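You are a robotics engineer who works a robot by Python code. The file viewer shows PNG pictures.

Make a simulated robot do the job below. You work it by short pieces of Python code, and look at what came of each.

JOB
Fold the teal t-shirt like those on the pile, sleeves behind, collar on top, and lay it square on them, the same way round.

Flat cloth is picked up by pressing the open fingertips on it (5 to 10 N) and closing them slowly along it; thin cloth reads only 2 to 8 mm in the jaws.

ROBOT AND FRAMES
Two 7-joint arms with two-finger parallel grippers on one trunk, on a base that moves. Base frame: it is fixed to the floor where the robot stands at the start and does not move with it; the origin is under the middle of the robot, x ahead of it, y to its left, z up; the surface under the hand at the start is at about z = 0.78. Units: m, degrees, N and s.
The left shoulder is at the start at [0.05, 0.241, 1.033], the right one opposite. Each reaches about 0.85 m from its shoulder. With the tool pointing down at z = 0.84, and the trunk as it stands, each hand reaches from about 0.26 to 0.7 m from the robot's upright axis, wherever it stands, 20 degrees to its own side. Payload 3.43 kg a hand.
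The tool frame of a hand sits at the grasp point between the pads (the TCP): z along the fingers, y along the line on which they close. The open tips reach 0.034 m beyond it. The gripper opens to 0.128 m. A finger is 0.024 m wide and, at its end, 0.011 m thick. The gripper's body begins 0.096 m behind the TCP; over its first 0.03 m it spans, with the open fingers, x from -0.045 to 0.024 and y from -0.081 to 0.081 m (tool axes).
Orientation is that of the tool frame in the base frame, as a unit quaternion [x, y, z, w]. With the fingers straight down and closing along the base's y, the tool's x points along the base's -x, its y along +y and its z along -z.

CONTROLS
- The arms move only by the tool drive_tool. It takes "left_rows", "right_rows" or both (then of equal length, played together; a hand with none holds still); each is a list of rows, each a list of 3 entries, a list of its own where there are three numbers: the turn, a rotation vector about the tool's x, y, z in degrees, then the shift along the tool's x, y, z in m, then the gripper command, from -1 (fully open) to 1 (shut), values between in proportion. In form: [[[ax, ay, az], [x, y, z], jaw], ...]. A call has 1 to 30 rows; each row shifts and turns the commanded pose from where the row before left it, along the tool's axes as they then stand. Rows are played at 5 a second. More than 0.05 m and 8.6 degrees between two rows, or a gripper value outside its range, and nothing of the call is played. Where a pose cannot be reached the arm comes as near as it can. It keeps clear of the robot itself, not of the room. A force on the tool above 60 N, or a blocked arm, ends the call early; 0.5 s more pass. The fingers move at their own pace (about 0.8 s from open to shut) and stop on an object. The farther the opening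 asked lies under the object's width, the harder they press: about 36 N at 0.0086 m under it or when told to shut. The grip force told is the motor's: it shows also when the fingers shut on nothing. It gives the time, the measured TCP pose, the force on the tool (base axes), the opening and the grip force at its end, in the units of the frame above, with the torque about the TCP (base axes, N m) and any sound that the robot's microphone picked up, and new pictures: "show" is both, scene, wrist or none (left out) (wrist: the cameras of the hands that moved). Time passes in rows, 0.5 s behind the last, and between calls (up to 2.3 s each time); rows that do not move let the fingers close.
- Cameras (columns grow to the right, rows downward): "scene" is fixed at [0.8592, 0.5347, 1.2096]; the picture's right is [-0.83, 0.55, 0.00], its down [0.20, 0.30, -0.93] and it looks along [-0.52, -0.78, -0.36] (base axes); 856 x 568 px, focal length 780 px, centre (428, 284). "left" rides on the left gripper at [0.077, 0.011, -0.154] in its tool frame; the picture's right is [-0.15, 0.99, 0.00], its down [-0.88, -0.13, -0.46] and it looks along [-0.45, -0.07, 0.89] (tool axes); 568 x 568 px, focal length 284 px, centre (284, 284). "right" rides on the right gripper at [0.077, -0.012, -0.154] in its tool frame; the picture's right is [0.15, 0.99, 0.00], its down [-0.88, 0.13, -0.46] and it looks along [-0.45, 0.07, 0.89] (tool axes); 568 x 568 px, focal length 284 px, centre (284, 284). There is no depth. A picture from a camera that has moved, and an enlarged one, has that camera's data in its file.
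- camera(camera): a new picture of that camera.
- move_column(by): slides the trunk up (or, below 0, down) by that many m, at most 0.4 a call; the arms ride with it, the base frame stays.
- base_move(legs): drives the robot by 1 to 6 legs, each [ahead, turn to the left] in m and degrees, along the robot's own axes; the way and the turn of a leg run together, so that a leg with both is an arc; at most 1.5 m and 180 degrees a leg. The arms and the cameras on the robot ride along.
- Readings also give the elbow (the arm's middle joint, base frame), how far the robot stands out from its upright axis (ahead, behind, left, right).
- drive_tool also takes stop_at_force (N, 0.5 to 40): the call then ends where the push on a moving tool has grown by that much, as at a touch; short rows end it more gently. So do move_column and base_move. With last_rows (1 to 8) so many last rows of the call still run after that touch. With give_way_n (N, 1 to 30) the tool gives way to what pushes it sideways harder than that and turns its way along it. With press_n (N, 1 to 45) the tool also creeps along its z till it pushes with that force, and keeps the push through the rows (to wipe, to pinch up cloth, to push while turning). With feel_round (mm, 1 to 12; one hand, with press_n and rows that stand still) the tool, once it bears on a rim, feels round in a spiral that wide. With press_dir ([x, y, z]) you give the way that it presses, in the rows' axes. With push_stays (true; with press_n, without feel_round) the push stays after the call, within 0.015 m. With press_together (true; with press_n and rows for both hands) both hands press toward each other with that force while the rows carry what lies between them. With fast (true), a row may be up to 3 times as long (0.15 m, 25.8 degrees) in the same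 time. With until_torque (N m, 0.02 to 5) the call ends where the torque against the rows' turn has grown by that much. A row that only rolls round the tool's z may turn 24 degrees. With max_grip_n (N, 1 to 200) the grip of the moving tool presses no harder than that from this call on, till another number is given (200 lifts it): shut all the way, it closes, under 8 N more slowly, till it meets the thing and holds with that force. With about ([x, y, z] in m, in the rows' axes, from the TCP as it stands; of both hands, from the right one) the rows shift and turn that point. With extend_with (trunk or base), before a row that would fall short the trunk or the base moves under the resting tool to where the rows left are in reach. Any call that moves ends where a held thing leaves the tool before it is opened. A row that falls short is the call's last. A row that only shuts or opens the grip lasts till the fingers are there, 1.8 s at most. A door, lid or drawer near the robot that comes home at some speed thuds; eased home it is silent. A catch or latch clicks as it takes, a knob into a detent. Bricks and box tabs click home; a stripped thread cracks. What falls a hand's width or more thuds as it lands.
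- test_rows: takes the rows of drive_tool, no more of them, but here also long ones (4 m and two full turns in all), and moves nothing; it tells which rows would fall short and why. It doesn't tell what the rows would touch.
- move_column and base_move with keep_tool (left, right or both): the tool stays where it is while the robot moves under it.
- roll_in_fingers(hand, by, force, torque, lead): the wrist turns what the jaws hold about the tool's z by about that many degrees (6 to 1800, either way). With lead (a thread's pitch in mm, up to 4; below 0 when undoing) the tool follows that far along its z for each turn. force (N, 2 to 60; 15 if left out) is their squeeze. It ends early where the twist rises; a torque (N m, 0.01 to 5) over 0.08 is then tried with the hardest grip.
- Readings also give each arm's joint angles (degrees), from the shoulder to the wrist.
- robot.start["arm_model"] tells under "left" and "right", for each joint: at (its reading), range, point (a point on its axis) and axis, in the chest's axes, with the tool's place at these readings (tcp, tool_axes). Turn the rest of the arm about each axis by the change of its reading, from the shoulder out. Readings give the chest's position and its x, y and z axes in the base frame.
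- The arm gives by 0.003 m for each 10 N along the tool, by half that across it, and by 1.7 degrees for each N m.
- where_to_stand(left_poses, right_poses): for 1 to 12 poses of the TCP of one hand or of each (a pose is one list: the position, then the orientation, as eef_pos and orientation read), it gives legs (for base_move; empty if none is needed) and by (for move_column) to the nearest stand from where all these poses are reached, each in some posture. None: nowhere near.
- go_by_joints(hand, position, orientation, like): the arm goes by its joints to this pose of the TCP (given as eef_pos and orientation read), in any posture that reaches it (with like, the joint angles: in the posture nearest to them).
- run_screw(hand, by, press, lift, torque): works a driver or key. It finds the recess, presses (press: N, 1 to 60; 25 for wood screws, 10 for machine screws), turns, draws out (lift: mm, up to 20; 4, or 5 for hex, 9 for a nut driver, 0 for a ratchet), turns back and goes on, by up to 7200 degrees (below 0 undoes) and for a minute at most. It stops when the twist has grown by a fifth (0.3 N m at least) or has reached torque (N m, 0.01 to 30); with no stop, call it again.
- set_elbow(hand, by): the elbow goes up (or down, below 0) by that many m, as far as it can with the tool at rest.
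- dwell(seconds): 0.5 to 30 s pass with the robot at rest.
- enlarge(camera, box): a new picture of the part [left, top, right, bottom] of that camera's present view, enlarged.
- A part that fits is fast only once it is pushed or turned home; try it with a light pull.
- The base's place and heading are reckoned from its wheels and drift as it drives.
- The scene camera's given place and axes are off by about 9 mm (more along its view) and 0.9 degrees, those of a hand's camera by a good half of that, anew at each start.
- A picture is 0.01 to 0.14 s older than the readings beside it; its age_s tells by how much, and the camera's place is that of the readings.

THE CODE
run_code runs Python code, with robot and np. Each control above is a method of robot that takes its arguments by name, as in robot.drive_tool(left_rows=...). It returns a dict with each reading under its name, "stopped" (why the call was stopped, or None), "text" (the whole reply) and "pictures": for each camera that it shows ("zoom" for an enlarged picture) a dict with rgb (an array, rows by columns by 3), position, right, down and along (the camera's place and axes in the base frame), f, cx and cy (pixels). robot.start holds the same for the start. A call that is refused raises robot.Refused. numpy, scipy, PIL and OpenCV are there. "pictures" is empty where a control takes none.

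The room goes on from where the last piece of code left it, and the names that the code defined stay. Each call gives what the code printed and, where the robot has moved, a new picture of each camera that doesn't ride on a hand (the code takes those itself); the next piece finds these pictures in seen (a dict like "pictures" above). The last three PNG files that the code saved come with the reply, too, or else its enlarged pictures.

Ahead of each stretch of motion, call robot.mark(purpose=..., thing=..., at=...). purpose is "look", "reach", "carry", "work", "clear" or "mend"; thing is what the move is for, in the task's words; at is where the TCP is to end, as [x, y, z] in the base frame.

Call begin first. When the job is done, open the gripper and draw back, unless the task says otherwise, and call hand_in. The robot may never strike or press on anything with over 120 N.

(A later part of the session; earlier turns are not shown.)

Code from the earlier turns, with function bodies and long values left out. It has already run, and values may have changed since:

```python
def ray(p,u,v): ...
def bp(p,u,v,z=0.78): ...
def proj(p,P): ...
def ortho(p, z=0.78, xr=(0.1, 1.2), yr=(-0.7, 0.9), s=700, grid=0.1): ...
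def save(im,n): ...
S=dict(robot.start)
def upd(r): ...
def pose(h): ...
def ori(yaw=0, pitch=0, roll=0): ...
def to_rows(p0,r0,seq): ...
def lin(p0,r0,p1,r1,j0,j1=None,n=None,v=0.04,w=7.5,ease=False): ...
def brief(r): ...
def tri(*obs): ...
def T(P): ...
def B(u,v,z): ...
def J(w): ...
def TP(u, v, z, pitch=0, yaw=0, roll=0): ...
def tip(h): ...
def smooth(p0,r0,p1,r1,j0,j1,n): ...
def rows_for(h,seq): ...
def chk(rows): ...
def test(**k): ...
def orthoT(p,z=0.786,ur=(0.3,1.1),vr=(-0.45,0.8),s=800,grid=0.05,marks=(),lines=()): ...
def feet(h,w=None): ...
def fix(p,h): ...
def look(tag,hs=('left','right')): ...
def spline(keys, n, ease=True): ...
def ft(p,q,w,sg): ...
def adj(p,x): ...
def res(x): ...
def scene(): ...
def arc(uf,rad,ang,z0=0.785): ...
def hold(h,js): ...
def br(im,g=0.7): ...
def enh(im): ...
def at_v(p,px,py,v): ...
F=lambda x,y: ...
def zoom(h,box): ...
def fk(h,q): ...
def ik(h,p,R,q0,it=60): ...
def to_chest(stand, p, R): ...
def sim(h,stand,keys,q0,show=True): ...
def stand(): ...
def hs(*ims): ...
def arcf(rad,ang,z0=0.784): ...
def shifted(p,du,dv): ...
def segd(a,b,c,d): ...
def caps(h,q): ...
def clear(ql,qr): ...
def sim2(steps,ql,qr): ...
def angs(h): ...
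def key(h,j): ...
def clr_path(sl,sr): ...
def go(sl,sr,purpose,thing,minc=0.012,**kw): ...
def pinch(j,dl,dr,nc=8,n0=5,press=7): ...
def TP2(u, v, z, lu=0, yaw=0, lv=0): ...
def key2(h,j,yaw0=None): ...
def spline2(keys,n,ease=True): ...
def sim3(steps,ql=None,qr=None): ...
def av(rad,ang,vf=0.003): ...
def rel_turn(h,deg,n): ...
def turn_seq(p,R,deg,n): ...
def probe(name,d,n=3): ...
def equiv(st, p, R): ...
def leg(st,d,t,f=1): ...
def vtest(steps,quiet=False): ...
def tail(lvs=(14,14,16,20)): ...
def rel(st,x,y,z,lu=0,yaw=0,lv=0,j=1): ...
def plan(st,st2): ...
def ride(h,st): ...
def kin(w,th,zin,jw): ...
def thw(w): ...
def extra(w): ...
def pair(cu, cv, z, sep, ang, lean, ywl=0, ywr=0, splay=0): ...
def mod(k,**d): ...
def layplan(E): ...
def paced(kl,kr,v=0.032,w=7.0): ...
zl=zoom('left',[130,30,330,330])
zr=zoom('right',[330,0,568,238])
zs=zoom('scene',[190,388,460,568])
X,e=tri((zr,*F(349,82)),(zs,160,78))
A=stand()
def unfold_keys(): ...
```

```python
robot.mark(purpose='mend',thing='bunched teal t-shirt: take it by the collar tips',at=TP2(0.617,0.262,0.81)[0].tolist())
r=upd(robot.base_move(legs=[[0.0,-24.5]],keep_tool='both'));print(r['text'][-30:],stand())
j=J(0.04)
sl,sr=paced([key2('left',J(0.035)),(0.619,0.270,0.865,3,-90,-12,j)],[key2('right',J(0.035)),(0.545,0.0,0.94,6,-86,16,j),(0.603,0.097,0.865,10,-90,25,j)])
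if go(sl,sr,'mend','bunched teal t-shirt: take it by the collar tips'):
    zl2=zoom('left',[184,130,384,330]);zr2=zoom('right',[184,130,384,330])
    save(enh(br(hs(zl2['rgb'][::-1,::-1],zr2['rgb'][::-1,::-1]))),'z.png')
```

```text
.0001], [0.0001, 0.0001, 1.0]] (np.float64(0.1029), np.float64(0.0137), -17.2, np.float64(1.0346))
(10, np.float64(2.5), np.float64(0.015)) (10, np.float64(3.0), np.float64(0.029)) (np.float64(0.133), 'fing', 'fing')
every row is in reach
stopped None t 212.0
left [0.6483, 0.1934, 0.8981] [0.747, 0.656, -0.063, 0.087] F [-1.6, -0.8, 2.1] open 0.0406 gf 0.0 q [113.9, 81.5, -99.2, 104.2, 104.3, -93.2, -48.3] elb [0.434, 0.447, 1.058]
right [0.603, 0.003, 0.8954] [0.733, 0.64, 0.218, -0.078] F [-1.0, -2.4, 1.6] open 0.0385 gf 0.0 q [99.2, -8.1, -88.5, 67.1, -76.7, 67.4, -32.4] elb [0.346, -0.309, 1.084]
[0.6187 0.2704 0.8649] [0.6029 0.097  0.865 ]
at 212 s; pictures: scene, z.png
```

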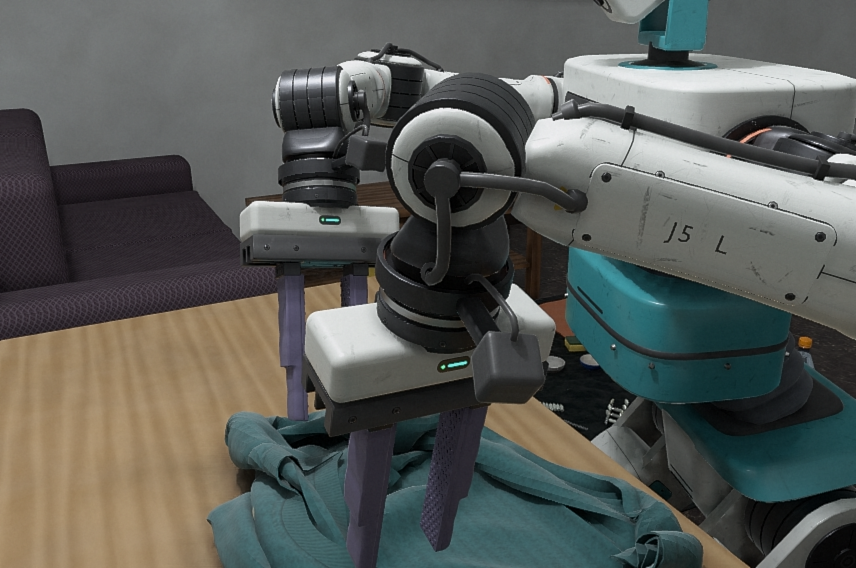

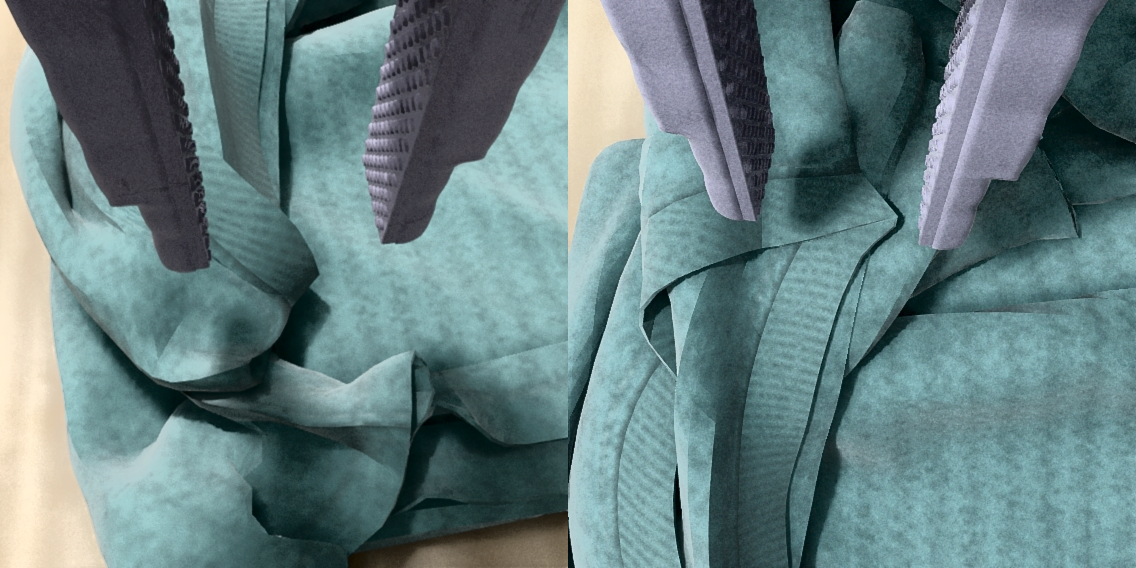

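```python
X,e=tri((zl,*F(270,355)),(zl2,*F(319,273)));print('N tip',T(X).round(3),e)
for z in(0.8,0.81,0.82):print(z,T(bp(zl2,*F(319,273),z)).round(3),T(bp(zl2,*F(292,303),z)).round(3))
X,e=tri((zr,*F(274,418)),(zr2,*F(333,220)));print('F tip',T(X).round(3),e)
for z in(0.825,0.835):print(z,T(bp(zr2,*F(333,220),z)).round(3),T(bp(zr2,*F(293,172),z)).round(3))
s=scene();print(proj(s,B(0.6187,0.2704,0.8649))[0])
zs=zoom('scene',[320,490,440,568]);save(enh(br(zs['rgb'])),'z2.png')
```

```text
N tip [0.61  0.26  0.809] [array([1.5, 0.5]), array([-2.6,  0.3])]
0.8 [0.611 0.255 0.8  ] [0.621 0.264 0.8  ]
0.81 [0.611 0.26  0.81 ] [0.621 0.269 0.81 ]
0.82 [0.612 0.266 0.82 ] [0.621 0.274 0.82 ]
F tip [0.592 0.105 0.846] [array([0.8, 2.1]), array([-2.5, -2.3])]
0.825 [0.596 0.106 0.825] [0.609 0.093 0.825]
0.835 [0.594 0.106 0.835] [0.607 0.093 0.835]
[388.22301227 545.0548156 ]
at 212 s; pictures: z2.png
```

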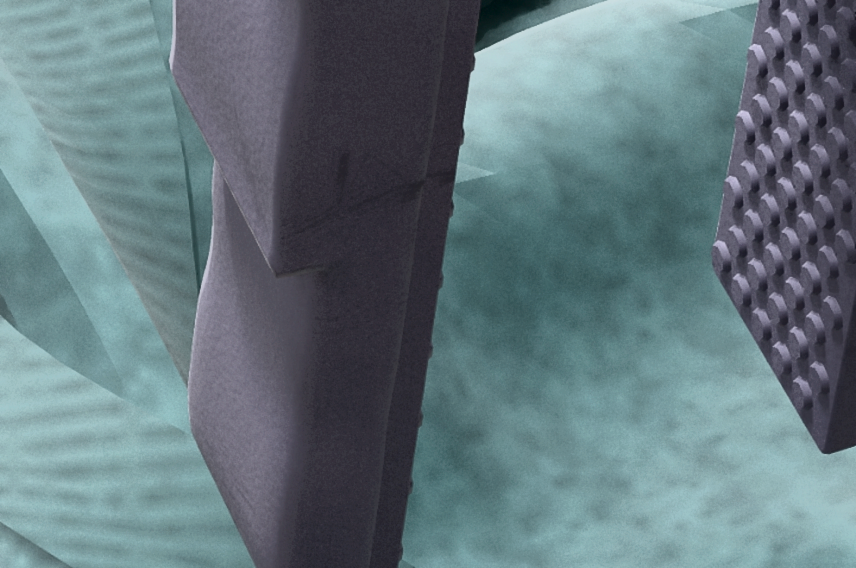

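```python
k1=(0.624,0.262,0.799,3,-90,-12,j);k2=(0.609,0.105,0.825,5,-90,25,j)
sl,sr=paced([key2('left',j),k1],[key2('right',j),k2],v=0.022)
for x in list(np.linspace(j,1,6)[1:])+[1,1,1]:
    sl.append((sl[-1][0],sl[-1][1],x));sr.append((sr[-1][0],sr[-1][1],x))
if go(sl,sr,'mend','bunched teal t-shirt: take it by the collar tips'):
    if S['left_opening']>0.001 and S['right_opening']>0.001:
        sl,sr=paced([key2('left',1),(0.622,0.225,0.90,6,-95,-12,1)],[key2('right',1),(0.585,0.085,0.915,9,-95,22,1)])
        go(sl,sr,'mend','bunched teal t-shirt: draw the chest half out')
    F1=look('f1')
```

```text
(13, np.float64(0.1), np.float64(0.017)) (13, np.float64(1.2), np.float64(0.01)) (np.float64(0.118), 'fing', 'fing')
every row is in reach
stopped None t 221.3
left [0.6527, 0.1839, 0.8329] [0.747, 0.655, -0.061, 0.092] F [0.1, -0.1, 2.4] open 0.002 gf 27.6 q [105.9, 82.1, -102.2, 106.4, 100.0, -82.3, -48.8] elb [0.434, 0.448, 1.047]
right [0.6129, 0.0093, 0.8564] [0.733, 0.642, 0.194, -0.111] F [-1.7, -2.2, 1.3] open 0.0032 gf 30.7 q [94.2, -12.6, -89.2, 57.4, -74.7, 68.9, -39.4] elb [0.354, -0.286, 1.057]
[0.6246 0.2614 0.7997] [0.6092 0.1048 0.8258]
(5, np.float64(1.5), np.float64(0.027)) (5, np.float64(1.6), np.float64(0.024)) (np.float64(0.104), 'fing', 'fing')
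every row is in reach
stopped None t 222.7
left [0.6436, 0.1487, 0.9327] [0.777, 0.62, -0.039, 0.106] F [-0.4, -0.4, 2.0] open 0.002 gf 27.3 q [117.7, 75.7, -98.4, 106.5, 105.3, -93.2, -45.4] elb [0.453, 0.429, 1.077]
right [0.5849, -0.0045, 0.9459] [0.762, 0.614, 0.193, -0.074] F [-1.6, -2.3, -1.5] open 0.0032 gf 30.8 q [106.2, -7.5, -86.9, 67.9, -72.0, 73.2, -26.1] elb [0.338, -0.308, 1.121]
[0.6216 0.2257 0.8996] [0.5856 0.0856 0.9148]
at 223 s; pictures: scene, f1.png
```

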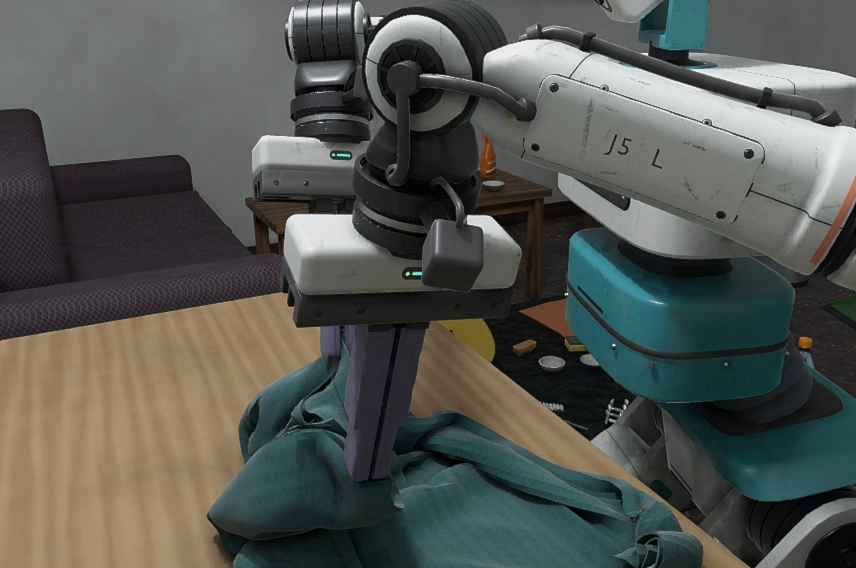

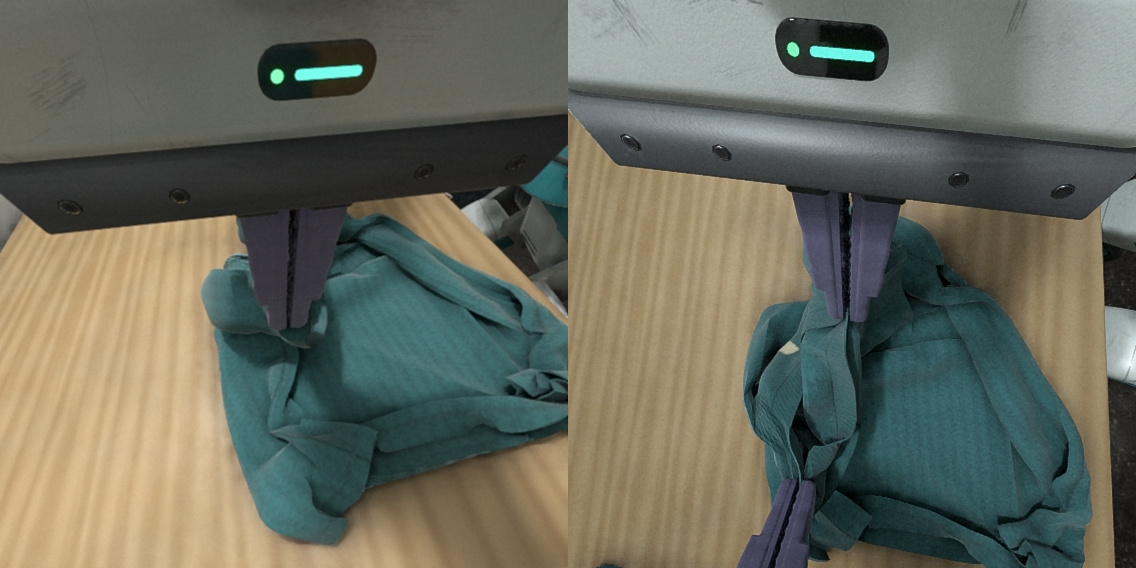

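```python
kl=[key2('left',1),(0.62,0.12,1.03,10,-115,-12,1),(0.615,-0.02,1.12,16,-145,-14,1)]
kr=[key2('right',1),(0.525,0.005,1.035,13,-115,16,1),(0.475,-0.07,1.12,20,-145,8,1)]
sl,sr=paced(kl,kr)
if go(sl,sr,'mend','bunched teal t-shirt: draw the chest half out'):
    F2=look('f2');save(enh(br(scene()['rgb'],0.65)),'s.png')
```

```text
(12, np.float64(6.2), np.float64(0.03)) (12, np.float64(6.0), np.float64(0.03)) (np.float64(0.045), 'wrist', 'cam')
every row is in reach
stopped None t 226.2
left [0.5977, -0.0921, 1.1514] [0.955, 0.231, 0.089, 0.166] F [-0.8, -0.3, 2.3] open 0.0019 gf 27.0 q [130.7, 29.0, -85.8, 78.7, 110.6, -100.4, -72.4] elb [0.499, 0.229, 1.218]
right [0.4492, -0.1344, 1.1524] [0.955, 0.232, 0.185, 0.001] F [-1.7, -0.6, -1.4] open 0.0032 gf 30.8 q [136.1, 15.2, -80.5, 86.4, -59.1, 94.6, 28.3] elb [0.211, -0.384, 1.256]
[ 0.6142 -0.0204  1.1198] [ 0.4746 -0.0694  1.1207]
at 228 s; pictures: scene, f2.png, s.png
```

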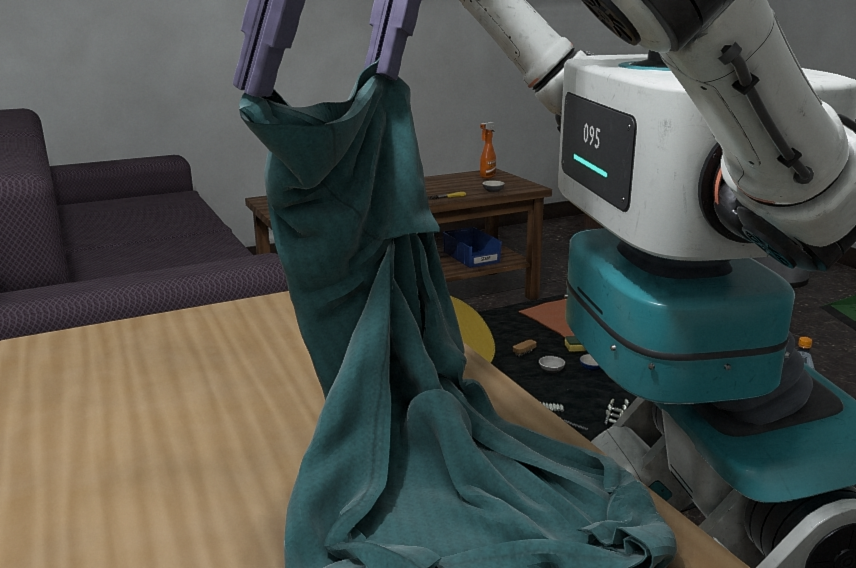

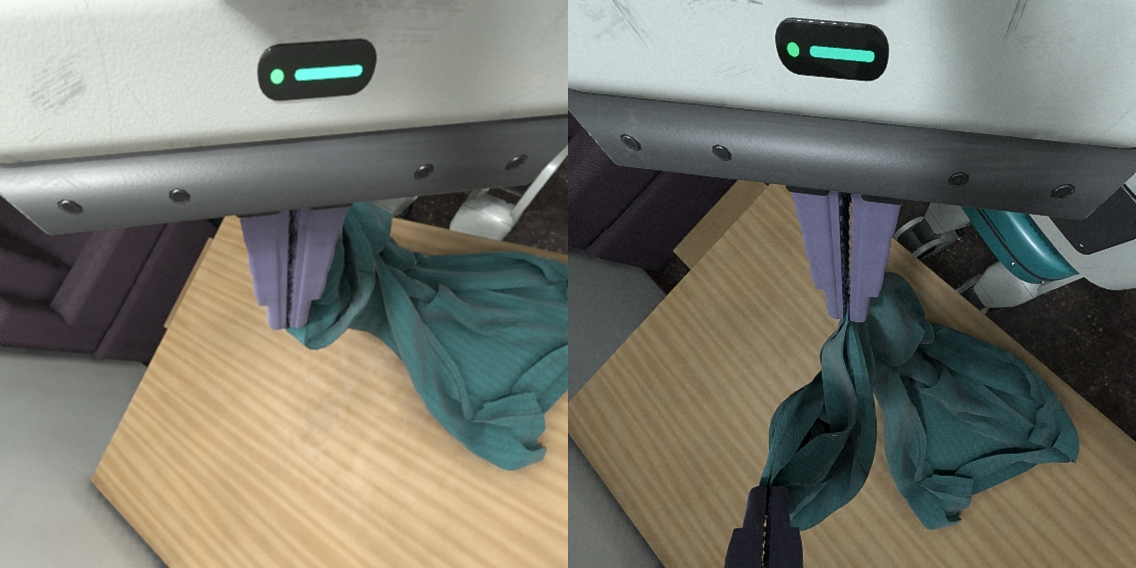

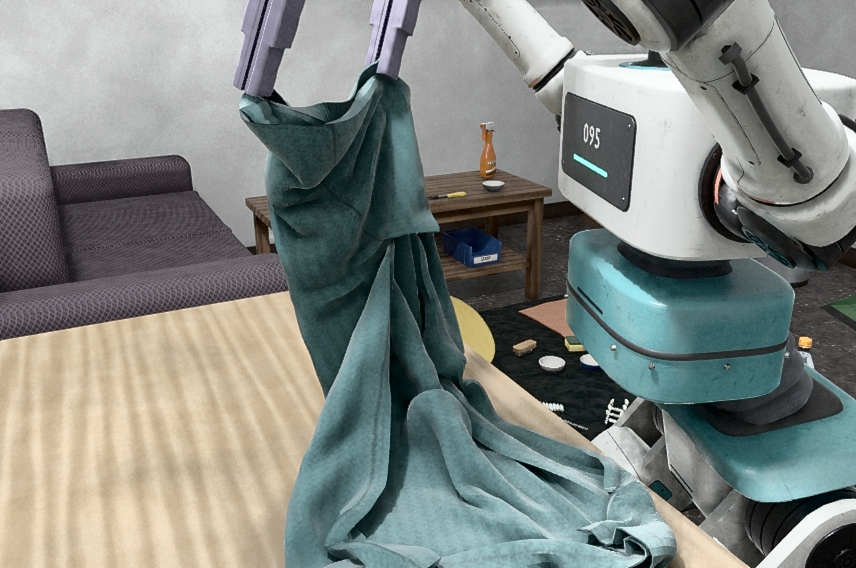

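```python
kl=[key2('left',1),(0.612,-0.17,1.0,8,-158,-18,1),(0.612,-0.26,0.83,4,-160,-26,1)]
kr=[key2('right',1),(0.468,-0.18,1.0,16,-158,5,1),(0.465,-0.25,0.81,12,-160,2,1)]
sl,sr=paced(kl,kr)
j=J(0.04)
sl+=[sl[-1]]*3;sr+=[(sr[-1][0],sr[-1][1],j)]*3
up=paced([(*kr[-1][:6],j),(0.45,-0.27,0.90,12,-150,2,j)],None);sr+=up;sl+=[sl[-1]]*len(up)
if go(sl,sr,'mend','bunched teal t-shirt: draw the chest half out'):
    F3=look('f3');zs=zoom('scene',[170,250,560,510]);save(enh(br(zs['rgb'],0.7)),'s.png')
```

```text
(21, np.float64(2.9), np.float64(0.03)) (21, np.float64(3.3), np.float64(0.031)) (np.float64(0.039), 'wrist', 'cam')
every row is in reach
stopped None t 232.8
left [0.5714, -0.3237, 0.8607] [0.968, 0.107, -0.023, 0.225] F [0.1, 0.3, 3.0] open 0.0019 gf 27.8 q [97.4, 6.0, -94.4, 68.4, 99.4, -63.2, -80.7] elb [0.535, 0.079, 1.073]
right [0.4027, -0.3261, 0.9338] [0.976, 0.191, 0.107, 0.015] F [-2.4, -2.5, -0.1] open 0.0402 gf 0.0 q [119.3, 49.9, -98.0, 119.2, -74.6, 84.2, 21.8] elb [0.124, -0.523, 1.1369]
[ 0.6113 -0.2601  0.8302] [ 0.4495 -0.2686  0.9006]
at 233 s; pictures: scene, f3.png, s.png
```

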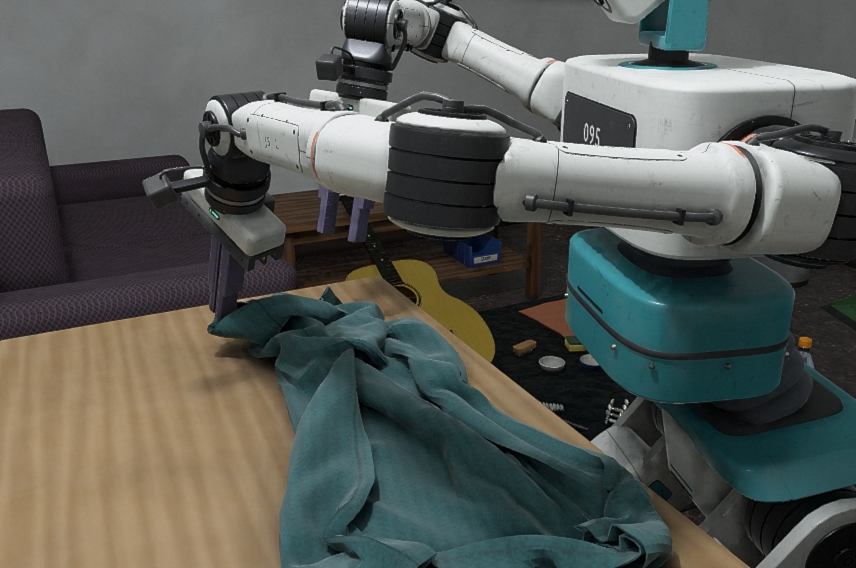

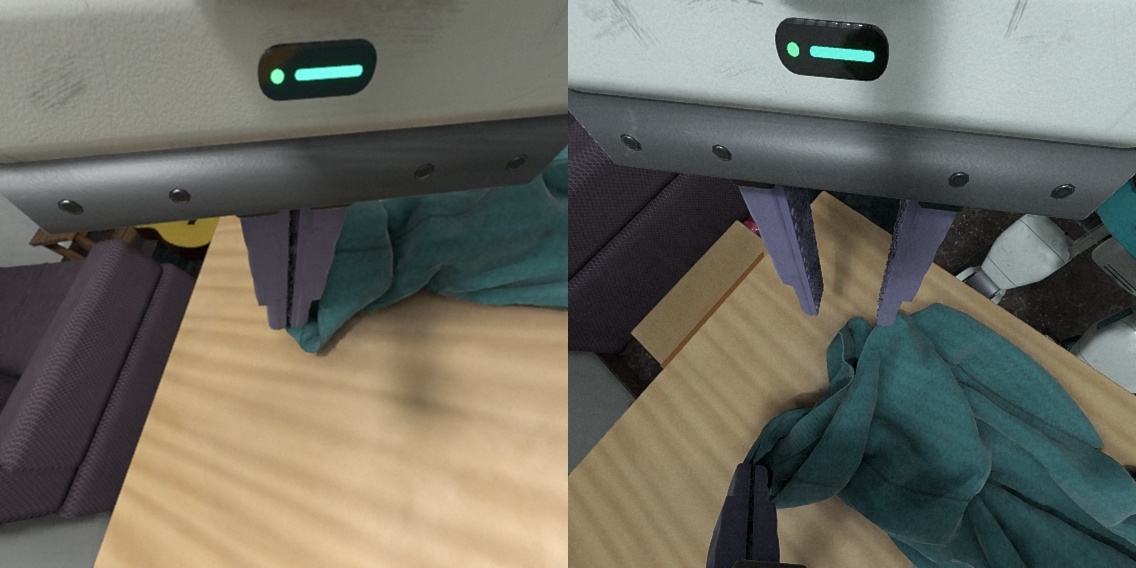

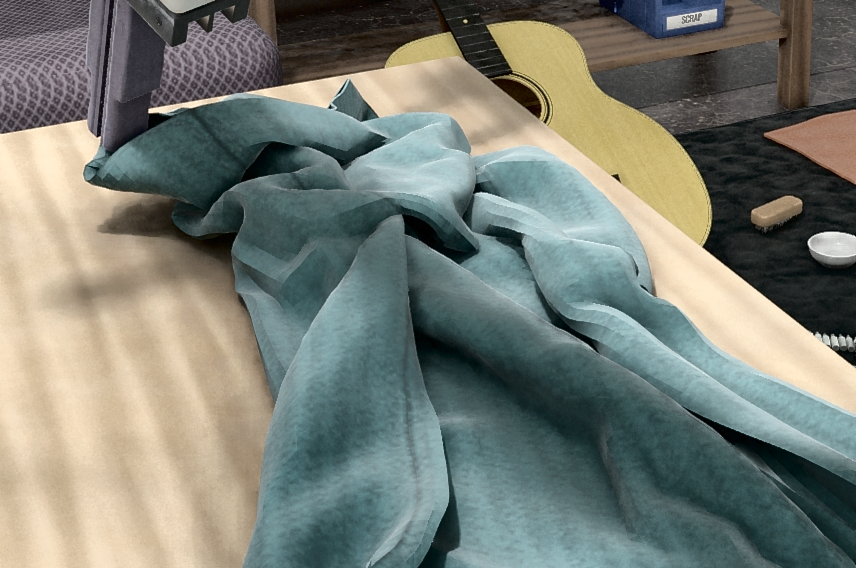

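```python
j=J(0.04)
kl=[key2('left',1,-160),(0.635,-0.315,0.825,8,-160,-30,1),(0.65,-0.355,0.803,12,-160,-33,1)]
sl=paced(kl,None);sl+=[(sl[-1][0],sl[-1][1],j)]*3
n0=len(sl)
s2,r2=paced([(*kl[-1][:6],j),(0.65,-0.33,0.88,12,-150,-30,j),(0.64,-0.05,0.93,8,-110,-12,j),(0.63,0.27,0.92,3,-60,-3,j)],[key2('right',j,-150),(0.455,-0.275,0.91,10,-140,2,j),(0.52,-0.29,0.92,5,-90,0,j),(0.58,-0.3,0.91,3,-40,0,j)],v=0.046,w=8)
sr=hold('right',[j]*n0)+r2;sl+=s2
if go(sl,sr,'mend','bunched teal t-shirt: open it out'):
    F4=look('f4');zs=zoom('scene',[130,250,520,510]);save(enh(br(zs['rgb'],0.7)),'s.png')
    i1=orthoT(F4['left'],z=0.795,ur=(0.35,0.8),vr=(0.0,0.45),s=1250);i2=orthoT(F4['right'],z=0.795,ur=(0.35,0.8),vr=(-0.43,0.02),s=1250);save(enh(hs(i1,i2)),'o.png')
```

```text
(25, np.float64(7.1), np.float64(0.043)) (25, np.float64(7.5), np.float64(0.011)) (np.float64(0.044), 'fore', 'cam')
every row is in reach
stopped None t 238.7
left [0.6572, 0.1869, 0.9535] [0.557, 0.83, -0.013, 0.038] F [0.6, -0.7, 0.9] open 0.0398 gf 0.1 q [123.4, 72.1, -102.1, 99.6, 103.4, -103.1, -14.3] elb [0.461, 0.419, 1.093]
right [0.5336, -0.3741, 0.9426] [0.403, 0.915, 0.006, 0.024] F [-2.0, -0.6, 1.4] open 0.0402 gf 0.0 q [108.3, 26.9, -93.0, 73.2, -77.3, 97.4, -110.5] elb [0.242, -0.465, 1.123]
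[0.6286 0.2702 0.9196] [ 0.5801 -0.3003  0.9086]
at 239 s; pictures: scene, f4.png, s.png, o.png
```

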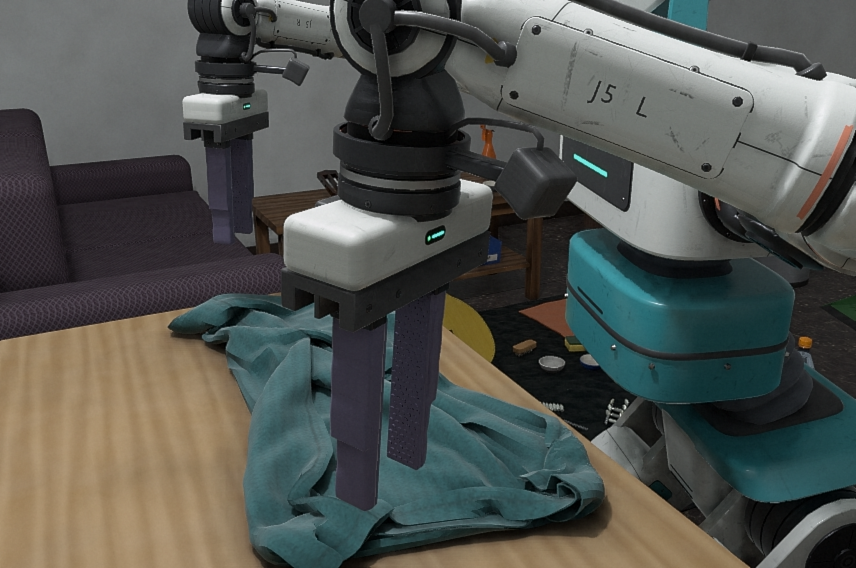

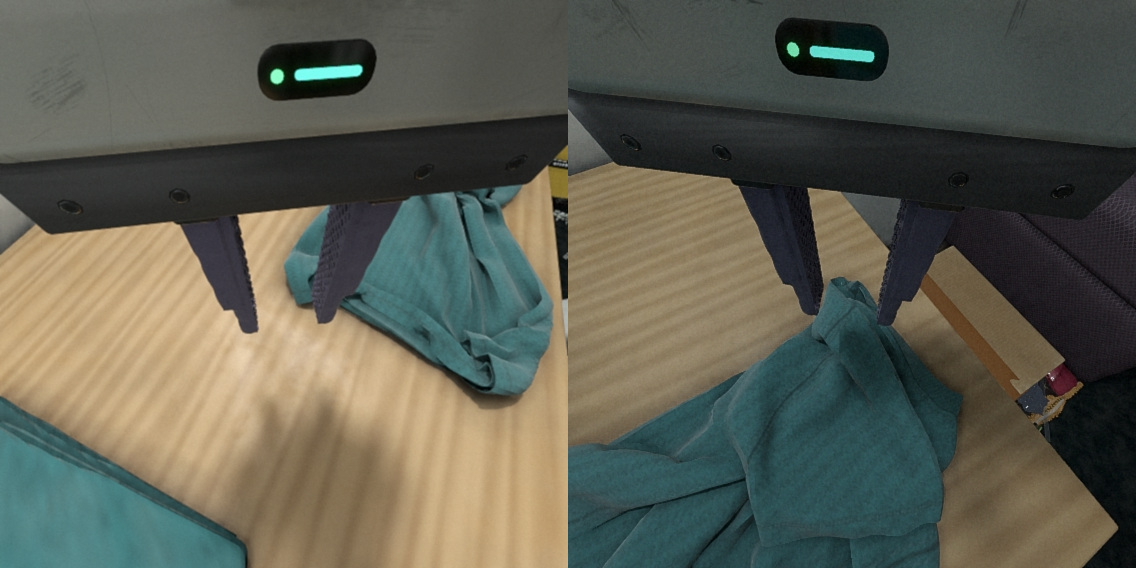

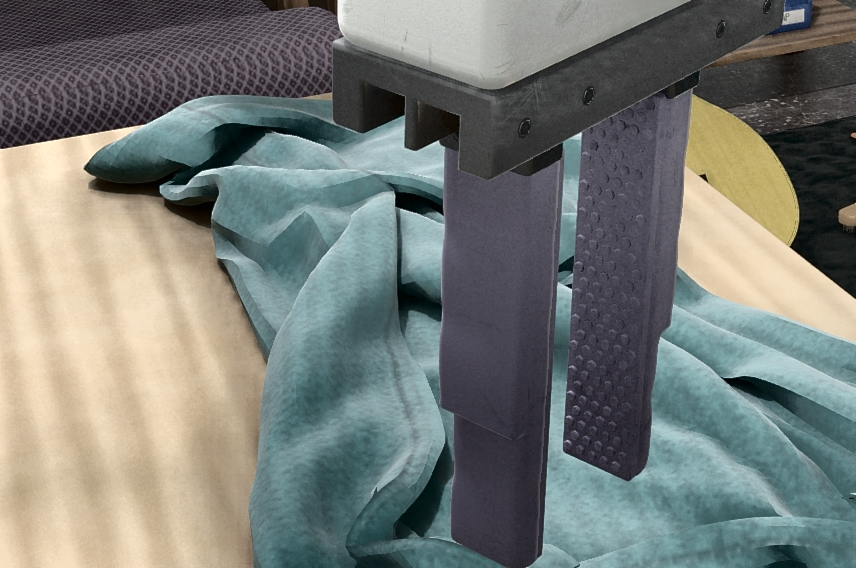

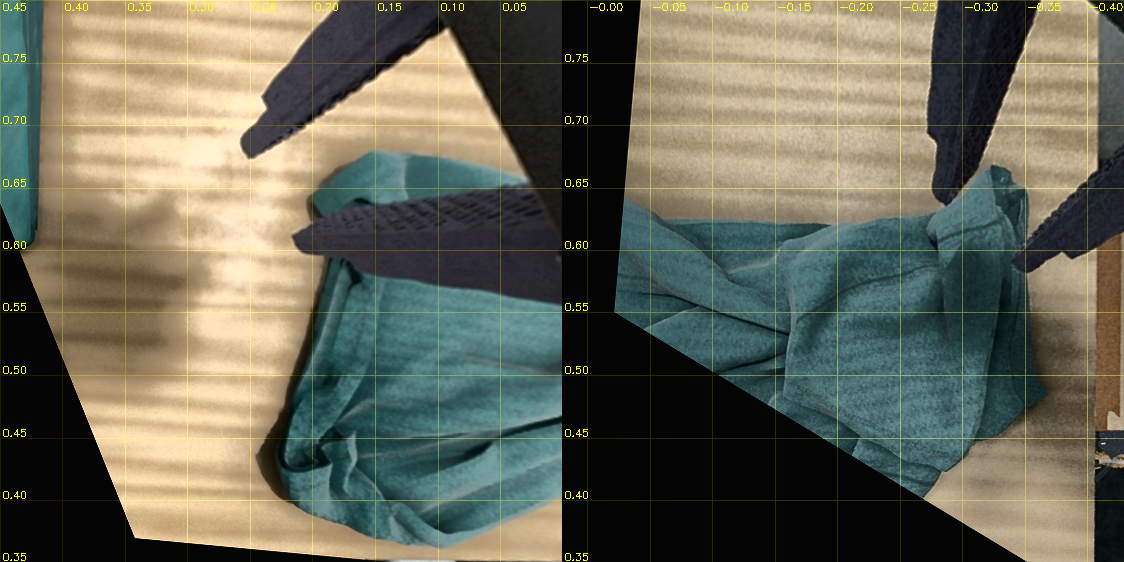

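```python
zr=zoom('right',[160,130,360,330]);zl=zoom('left',[150,200,330,380]);zs=zoom('scene',[230,448,410,568])
save(enh(br(hs(zl['rgb'][::-1,::-1],zr['rgb'][::-1,::-1]))),'z.png');save(enh(br(zs['rgb'])),'z2.png')
zs2=zoom('scene',[155,270,315,376]);save(enh(br(zs2['rgb'])),'z3.png')
```

```text
at 239 s; pictures: z.png, z2.png, z3.png
```

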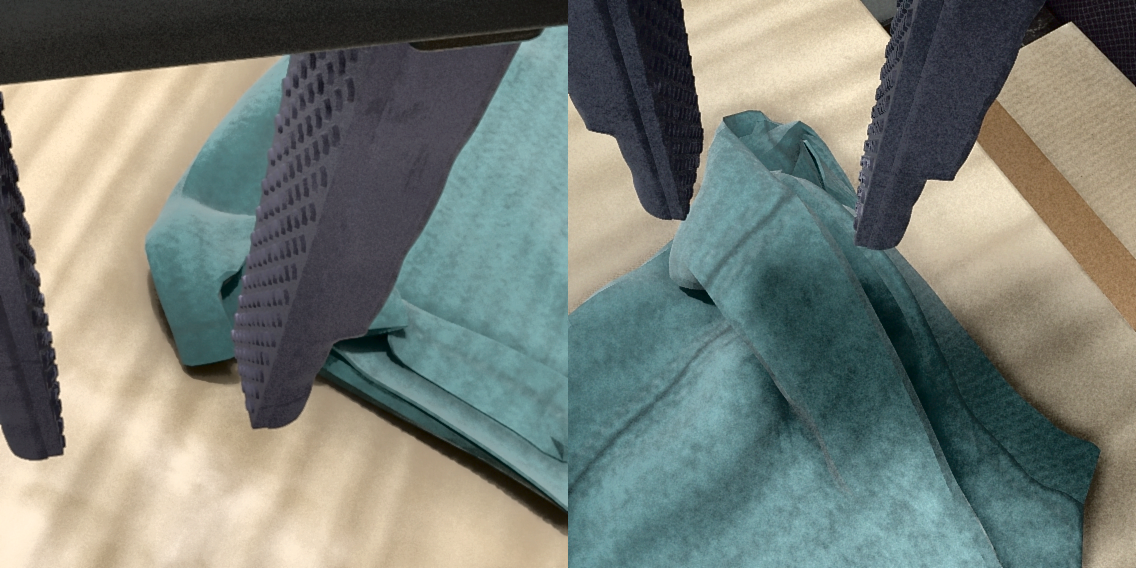

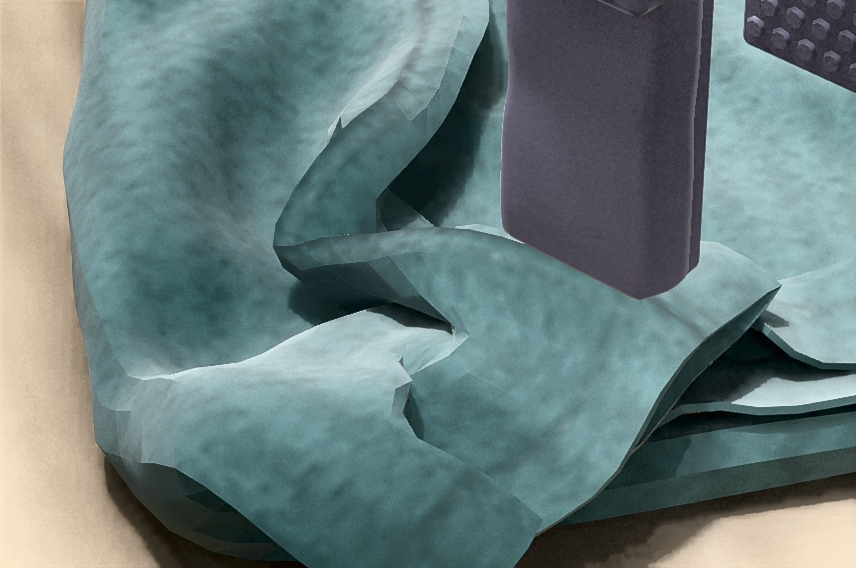

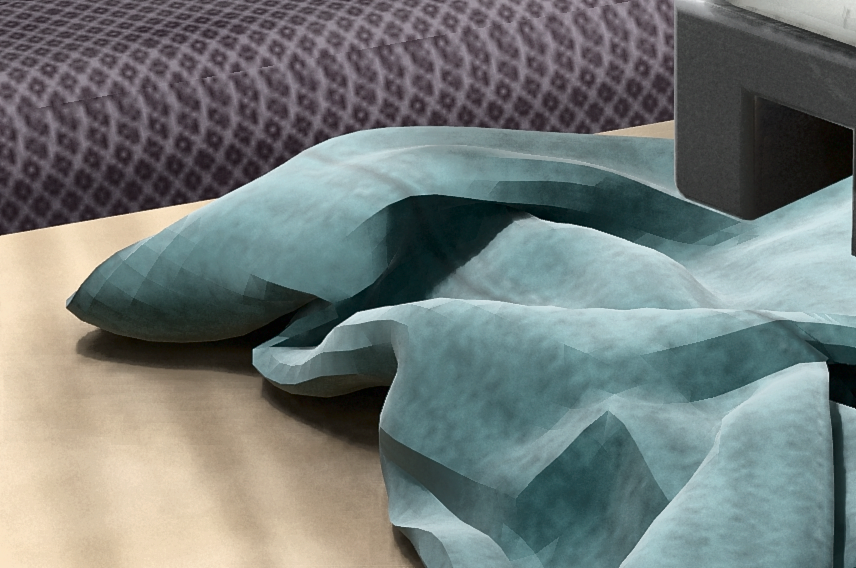

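```python
zsS=shifted(zs,0.0,-0.003);zs2S=shifted(zs2,0.0,-0.003)
X,e=tri((zl,*F(407,330)),(zsS,780,287));print('hem corner',T(X).round(3),e)
X,e=tri((zl,*F(400,297)),(zsS,708,242));print('side',T(X).round(3),e)
X,e=tri((zr,*F(227,197)),(zs2S,330,137));print('shoulder',T(X).round(3),e)
X,e=tri((zr,*F(157,120)),(zs2S,68,302));print('apex',T(X).round(3),e)
X,e=tri((zr,*F(128,283)),(zs2S,400,200));print('seam low',T(X).round(3),e)
for z in(0.81,0.82,0.83):print(z,T(bp(zr,*F(227,197),z)).round(3),T(bp(zr,*F(300,300),z)).round(3),proj(zs2S,bp(zr,*F(227,197),z))[0].round())
```

```text
hem corner [0.57  0.164 0.808] [array([-0.2, -0.2]), array([-0.5,  0.1])]
side [0.576 0.152 0.81 ] [array([1.4, 2.4]), array([5.6, 2.7])]
shoulder [ 0.606 -0.321  0.827] [array([-1.2, -5.5]), array([-8.3, -2.7])]
apex [ 0.668 -0.324  0.794] [array([0.1, 0.9]), array([1.2, 0.9])]
seam low [ 0.598 -0.276  0.826] [array([-0.6, -2.3]), array([-3.6, -0.7])]
0.81 [ 0.615 -0.326  0.81 ] [ 0.567 -0.327  0.81 ] [287. 200.]
0.82 [ 0.611 -0.324  0.82 ] [ 0.564 -0.324  0.82 ] [301. 163.]
0.83 [ 0.607 -0.321  0.83 ] [ 0.562 -0.322  0.83 ] [316. 125.]
at 239 s; pictures: none, as the robot has not moved
```

```python
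import inspect
print(stand(), tip('left'), tip('right'))
```

```text
(np.float64(0.1028), np.float64(0.0137), -17.2, np.float64(1.0342)) [0.62863188 0.27024317 0.9196096 ] [ 0.58007007 -0.30030434  0.90864161]
at 239 s; pictures: none, as the robot has not moved
```

```python
sc=scene()
print(type(sc), sc.keys() if isinstance(sc,dict) else None)
r=look('a1')
print(type(r))
import dis
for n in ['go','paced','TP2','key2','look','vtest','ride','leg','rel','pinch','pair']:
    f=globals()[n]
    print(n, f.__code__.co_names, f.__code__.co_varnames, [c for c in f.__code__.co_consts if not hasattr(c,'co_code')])
```

```text
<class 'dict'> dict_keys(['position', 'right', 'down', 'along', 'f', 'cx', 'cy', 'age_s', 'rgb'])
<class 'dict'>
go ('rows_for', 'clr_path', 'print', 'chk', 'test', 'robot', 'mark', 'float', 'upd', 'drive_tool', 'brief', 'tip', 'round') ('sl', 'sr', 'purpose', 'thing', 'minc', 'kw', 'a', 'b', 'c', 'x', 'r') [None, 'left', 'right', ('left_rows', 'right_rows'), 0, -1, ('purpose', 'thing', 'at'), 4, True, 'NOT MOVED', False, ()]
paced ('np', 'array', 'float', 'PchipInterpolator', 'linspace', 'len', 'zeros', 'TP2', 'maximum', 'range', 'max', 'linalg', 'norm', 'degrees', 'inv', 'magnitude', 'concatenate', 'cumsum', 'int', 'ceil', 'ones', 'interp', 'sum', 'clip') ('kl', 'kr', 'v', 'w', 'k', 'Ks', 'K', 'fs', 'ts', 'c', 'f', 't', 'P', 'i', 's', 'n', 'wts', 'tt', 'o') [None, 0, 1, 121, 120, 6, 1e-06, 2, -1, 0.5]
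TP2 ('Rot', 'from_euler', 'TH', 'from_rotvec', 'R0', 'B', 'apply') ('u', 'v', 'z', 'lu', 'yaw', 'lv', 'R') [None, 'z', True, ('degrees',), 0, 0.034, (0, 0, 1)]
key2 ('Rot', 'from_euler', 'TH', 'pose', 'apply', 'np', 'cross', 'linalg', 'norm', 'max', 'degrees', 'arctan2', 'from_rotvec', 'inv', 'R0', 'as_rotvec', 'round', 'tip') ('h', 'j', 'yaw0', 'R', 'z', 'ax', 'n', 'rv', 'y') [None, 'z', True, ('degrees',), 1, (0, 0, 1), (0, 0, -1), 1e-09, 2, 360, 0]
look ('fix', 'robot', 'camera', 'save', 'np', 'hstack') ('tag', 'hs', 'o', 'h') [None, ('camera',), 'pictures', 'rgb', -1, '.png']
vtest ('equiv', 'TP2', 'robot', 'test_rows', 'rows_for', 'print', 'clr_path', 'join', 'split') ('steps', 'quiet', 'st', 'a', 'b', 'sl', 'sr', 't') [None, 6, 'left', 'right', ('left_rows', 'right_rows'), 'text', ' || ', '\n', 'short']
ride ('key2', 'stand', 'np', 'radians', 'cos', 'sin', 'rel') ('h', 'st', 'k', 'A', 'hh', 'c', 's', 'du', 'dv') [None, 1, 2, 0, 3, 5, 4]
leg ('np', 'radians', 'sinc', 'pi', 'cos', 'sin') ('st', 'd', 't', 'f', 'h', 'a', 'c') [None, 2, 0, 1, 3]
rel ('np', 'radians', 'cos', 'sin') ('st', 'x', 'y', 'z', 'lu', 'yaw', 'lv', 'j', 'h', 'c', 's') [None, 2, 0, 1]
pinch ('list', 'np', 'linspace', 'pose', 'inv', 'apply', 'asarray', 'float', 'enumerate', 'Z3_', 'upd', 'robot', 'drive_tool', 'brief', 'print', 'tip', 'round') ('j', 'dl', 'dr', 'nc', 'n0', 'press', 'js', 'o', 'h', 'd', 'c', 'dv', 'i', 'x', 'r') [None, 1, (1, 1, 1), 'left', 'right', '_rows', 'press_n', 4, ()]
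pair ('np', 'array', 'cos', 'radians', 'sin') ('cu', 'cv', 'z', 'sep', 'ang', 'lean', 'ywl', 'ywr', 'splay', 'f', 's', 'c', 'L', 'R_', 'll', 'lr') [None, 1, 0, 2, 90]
at 239 s; pictures: a1.png
```

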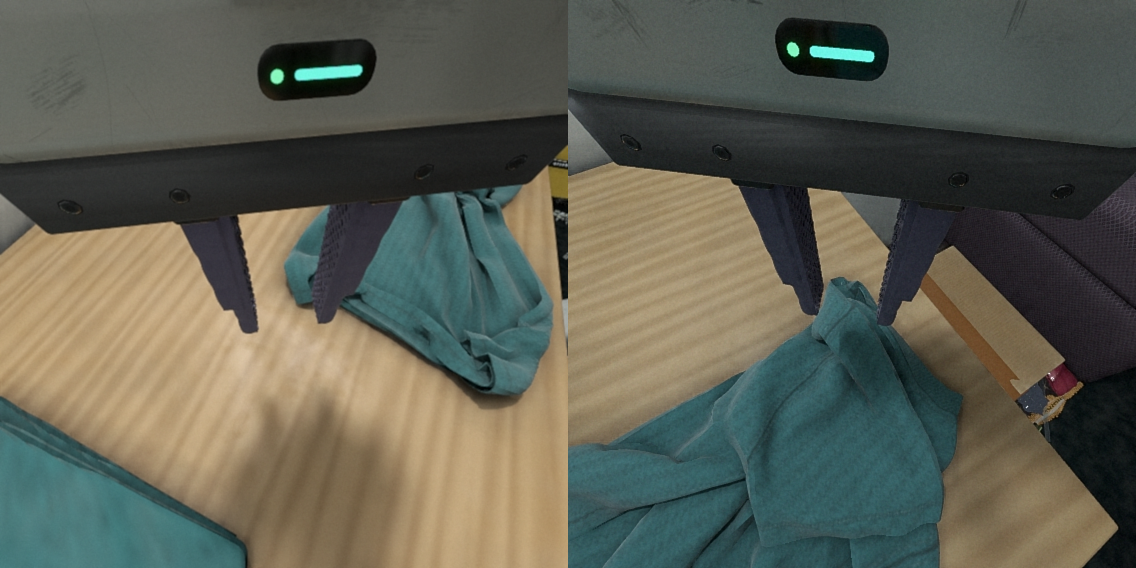

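```python
save(sc['rgb'],'s0.png')
print(proj(sc,B(0.607,-0.321,0.827)),proj(sc,B(0.570,0.164,0.808)))
z=zoom('scene',[230,100,630,400])
save(enh(z['rgb']),'s1.png')
```

```text
(array([213.89486479, 294.73980928]), np.float64(1.0114499576628733)) (array([391.94537474, 506.29509045]), np.float64(0.6266635041066219))
at 239 s; pictures: s0.png, s1.png
```

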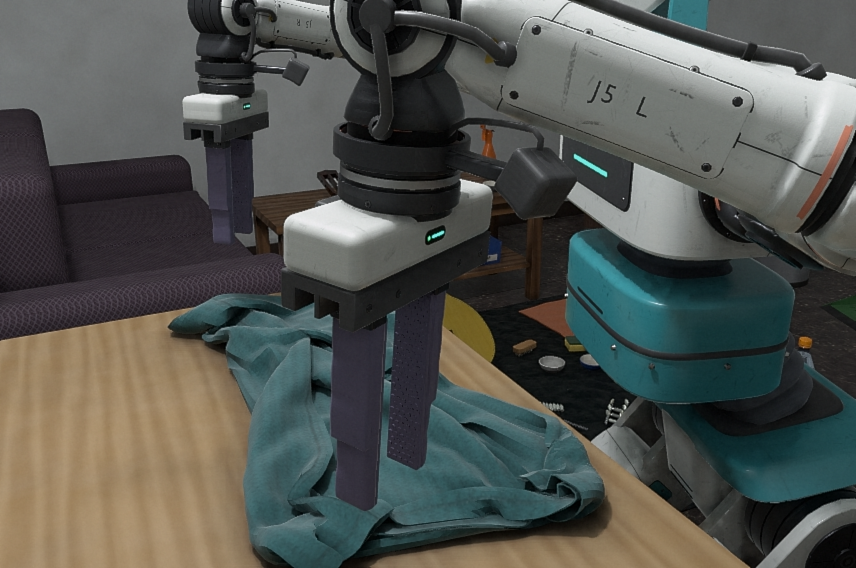

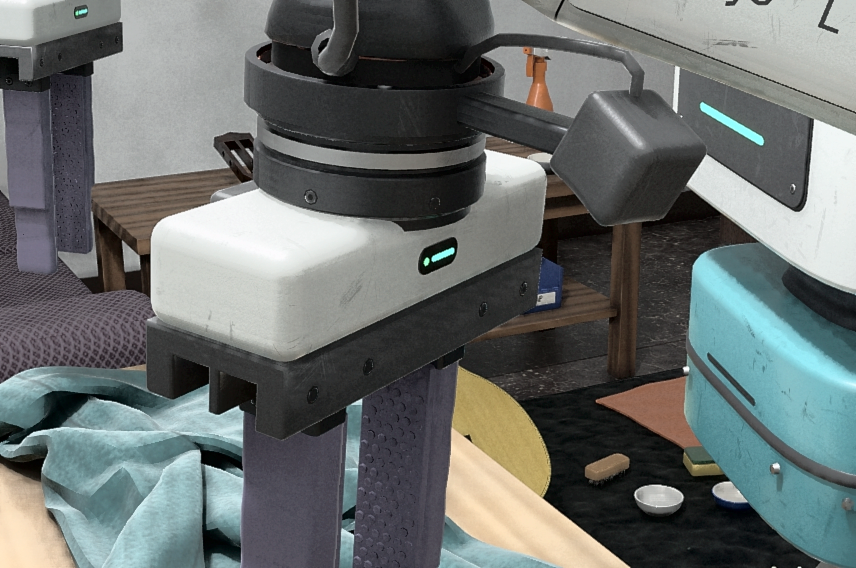

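```python
from PIL import Image, ImageDraw
def mk(p,pts,flip=False,col=(255,0,0)):
    im=Image.fromarray(enh(p['rgb']) if True else p['rgb']); d=ImageDraw.Draw(im)
    for P in pts:
        q=proj(p,B(*P))[0]
        d.ellipse([q[0]-4,q[1]-4,q[0]+4,q[1]+4],outline=col)
    a=np.array(im)
    return a[::-1,::-1] if flip else a
PS=(0.607,-0.321,0.827); PH=(0.570,0.164,0.808)
z1=zoom('scene',[230,420,450,566]); z2=zoom('scene',[150,260,330,380])
save(np.vstack([mk(z1,[PH]),mk(z2,[PS])]),'s1.png')
ql=proj(r['left'],B(*PH))[0]; qr=proj(r['right'],B(*PS))[0]; print(ql,qr)
zl=zoom('left',[int(ql[0]-80),int(ql[1]-80),int(ql[0]+80),int(ql[1]+80)])
zr=zoom('right',[int(qr[0]-80),int(qr[1]-80),int(qr[0]+80),int(qr[1]+80)])
save(np.hstack([mk(zl,[PH],True),mk(zr,[PS],True)]),'s2.png')
```

```text
[200.96462258 275.54380419] [280.00147024 258.85187667]
at 239 s; pictures: s1.png, s2.png
```

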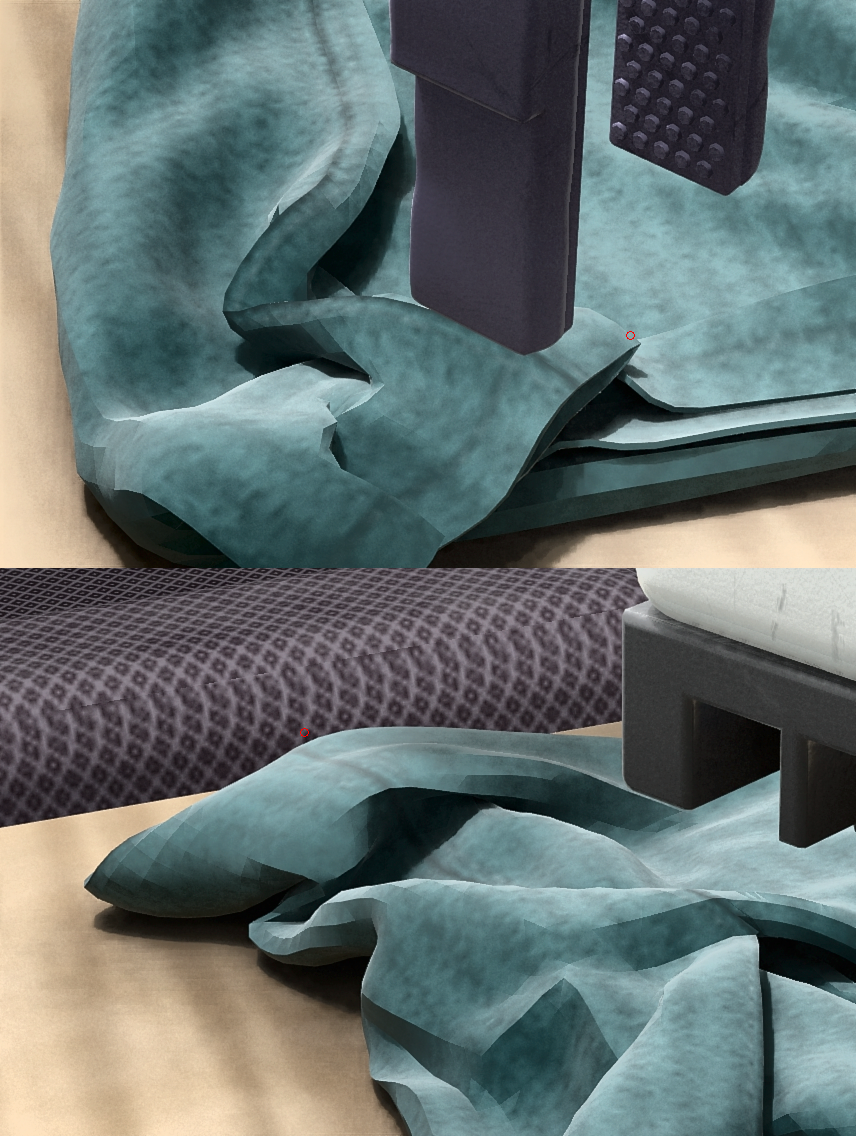

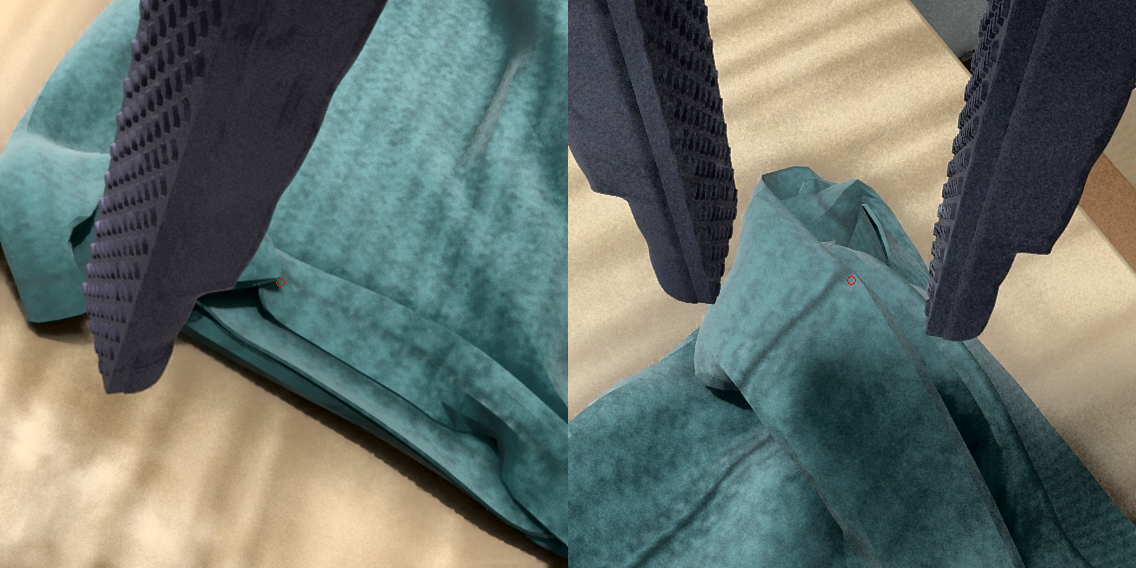

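```python
j=J(0.04)
kl=[key2('left',j),(0.598,0.145,0.868,0,0,18,j)]
kr=[key2('right',j),(0.600,-0.352,0.868,10,0,35,j)]
print(np.round(kl[0],3),np.round(kr[0],3))
sl,sr=paced(kl,kr)
print(len(sl))
ok=go(sl,sr,'reach','teal t-shirt: shoulder and hem corner of one side')
r=look('a2')
```

```text
[  0.629   0.27    0.92    3.245 -60.13   -3.262   0.375] [  0.58   -0.3     0.909   2.833 -39.941  -0.106   0.375]
11
(11, np.float64(6.3), np.float64(0.015)) (11, np.float64(5.3), np.float64(0.009)) (np.float64(0.358), 'rail', 'fing')
every row is in reach
stopped None t 241.4
left [0.611, 0.0539, 0.8998] [0.066, 0.985, 0.157, 0.008] F [1.9, 1.8, 0.6] open 0.0398 gf 0.0 q [118.4, 40.2, -111.5, 100.1, 105.4, -101.5, 71.9] elb [0.531, 0.272, 1.147]
right [0.5392, -0.4452, 0.8971] [0.07, 0.949, 0.289, 0.103] F [-0.1, -1.5, -1.1] open 0.0402 gf 0.0 q [77.9, 36.4, -52.0, 59.0, -80.5, 98.8, -172.8] elb [0.207, -0.503, 0.993]
[0.5983 0.1448 0.8675] [ 0.5989 -0.3509  0.8695]
at 241 s; pictures: scene, a2.png
```

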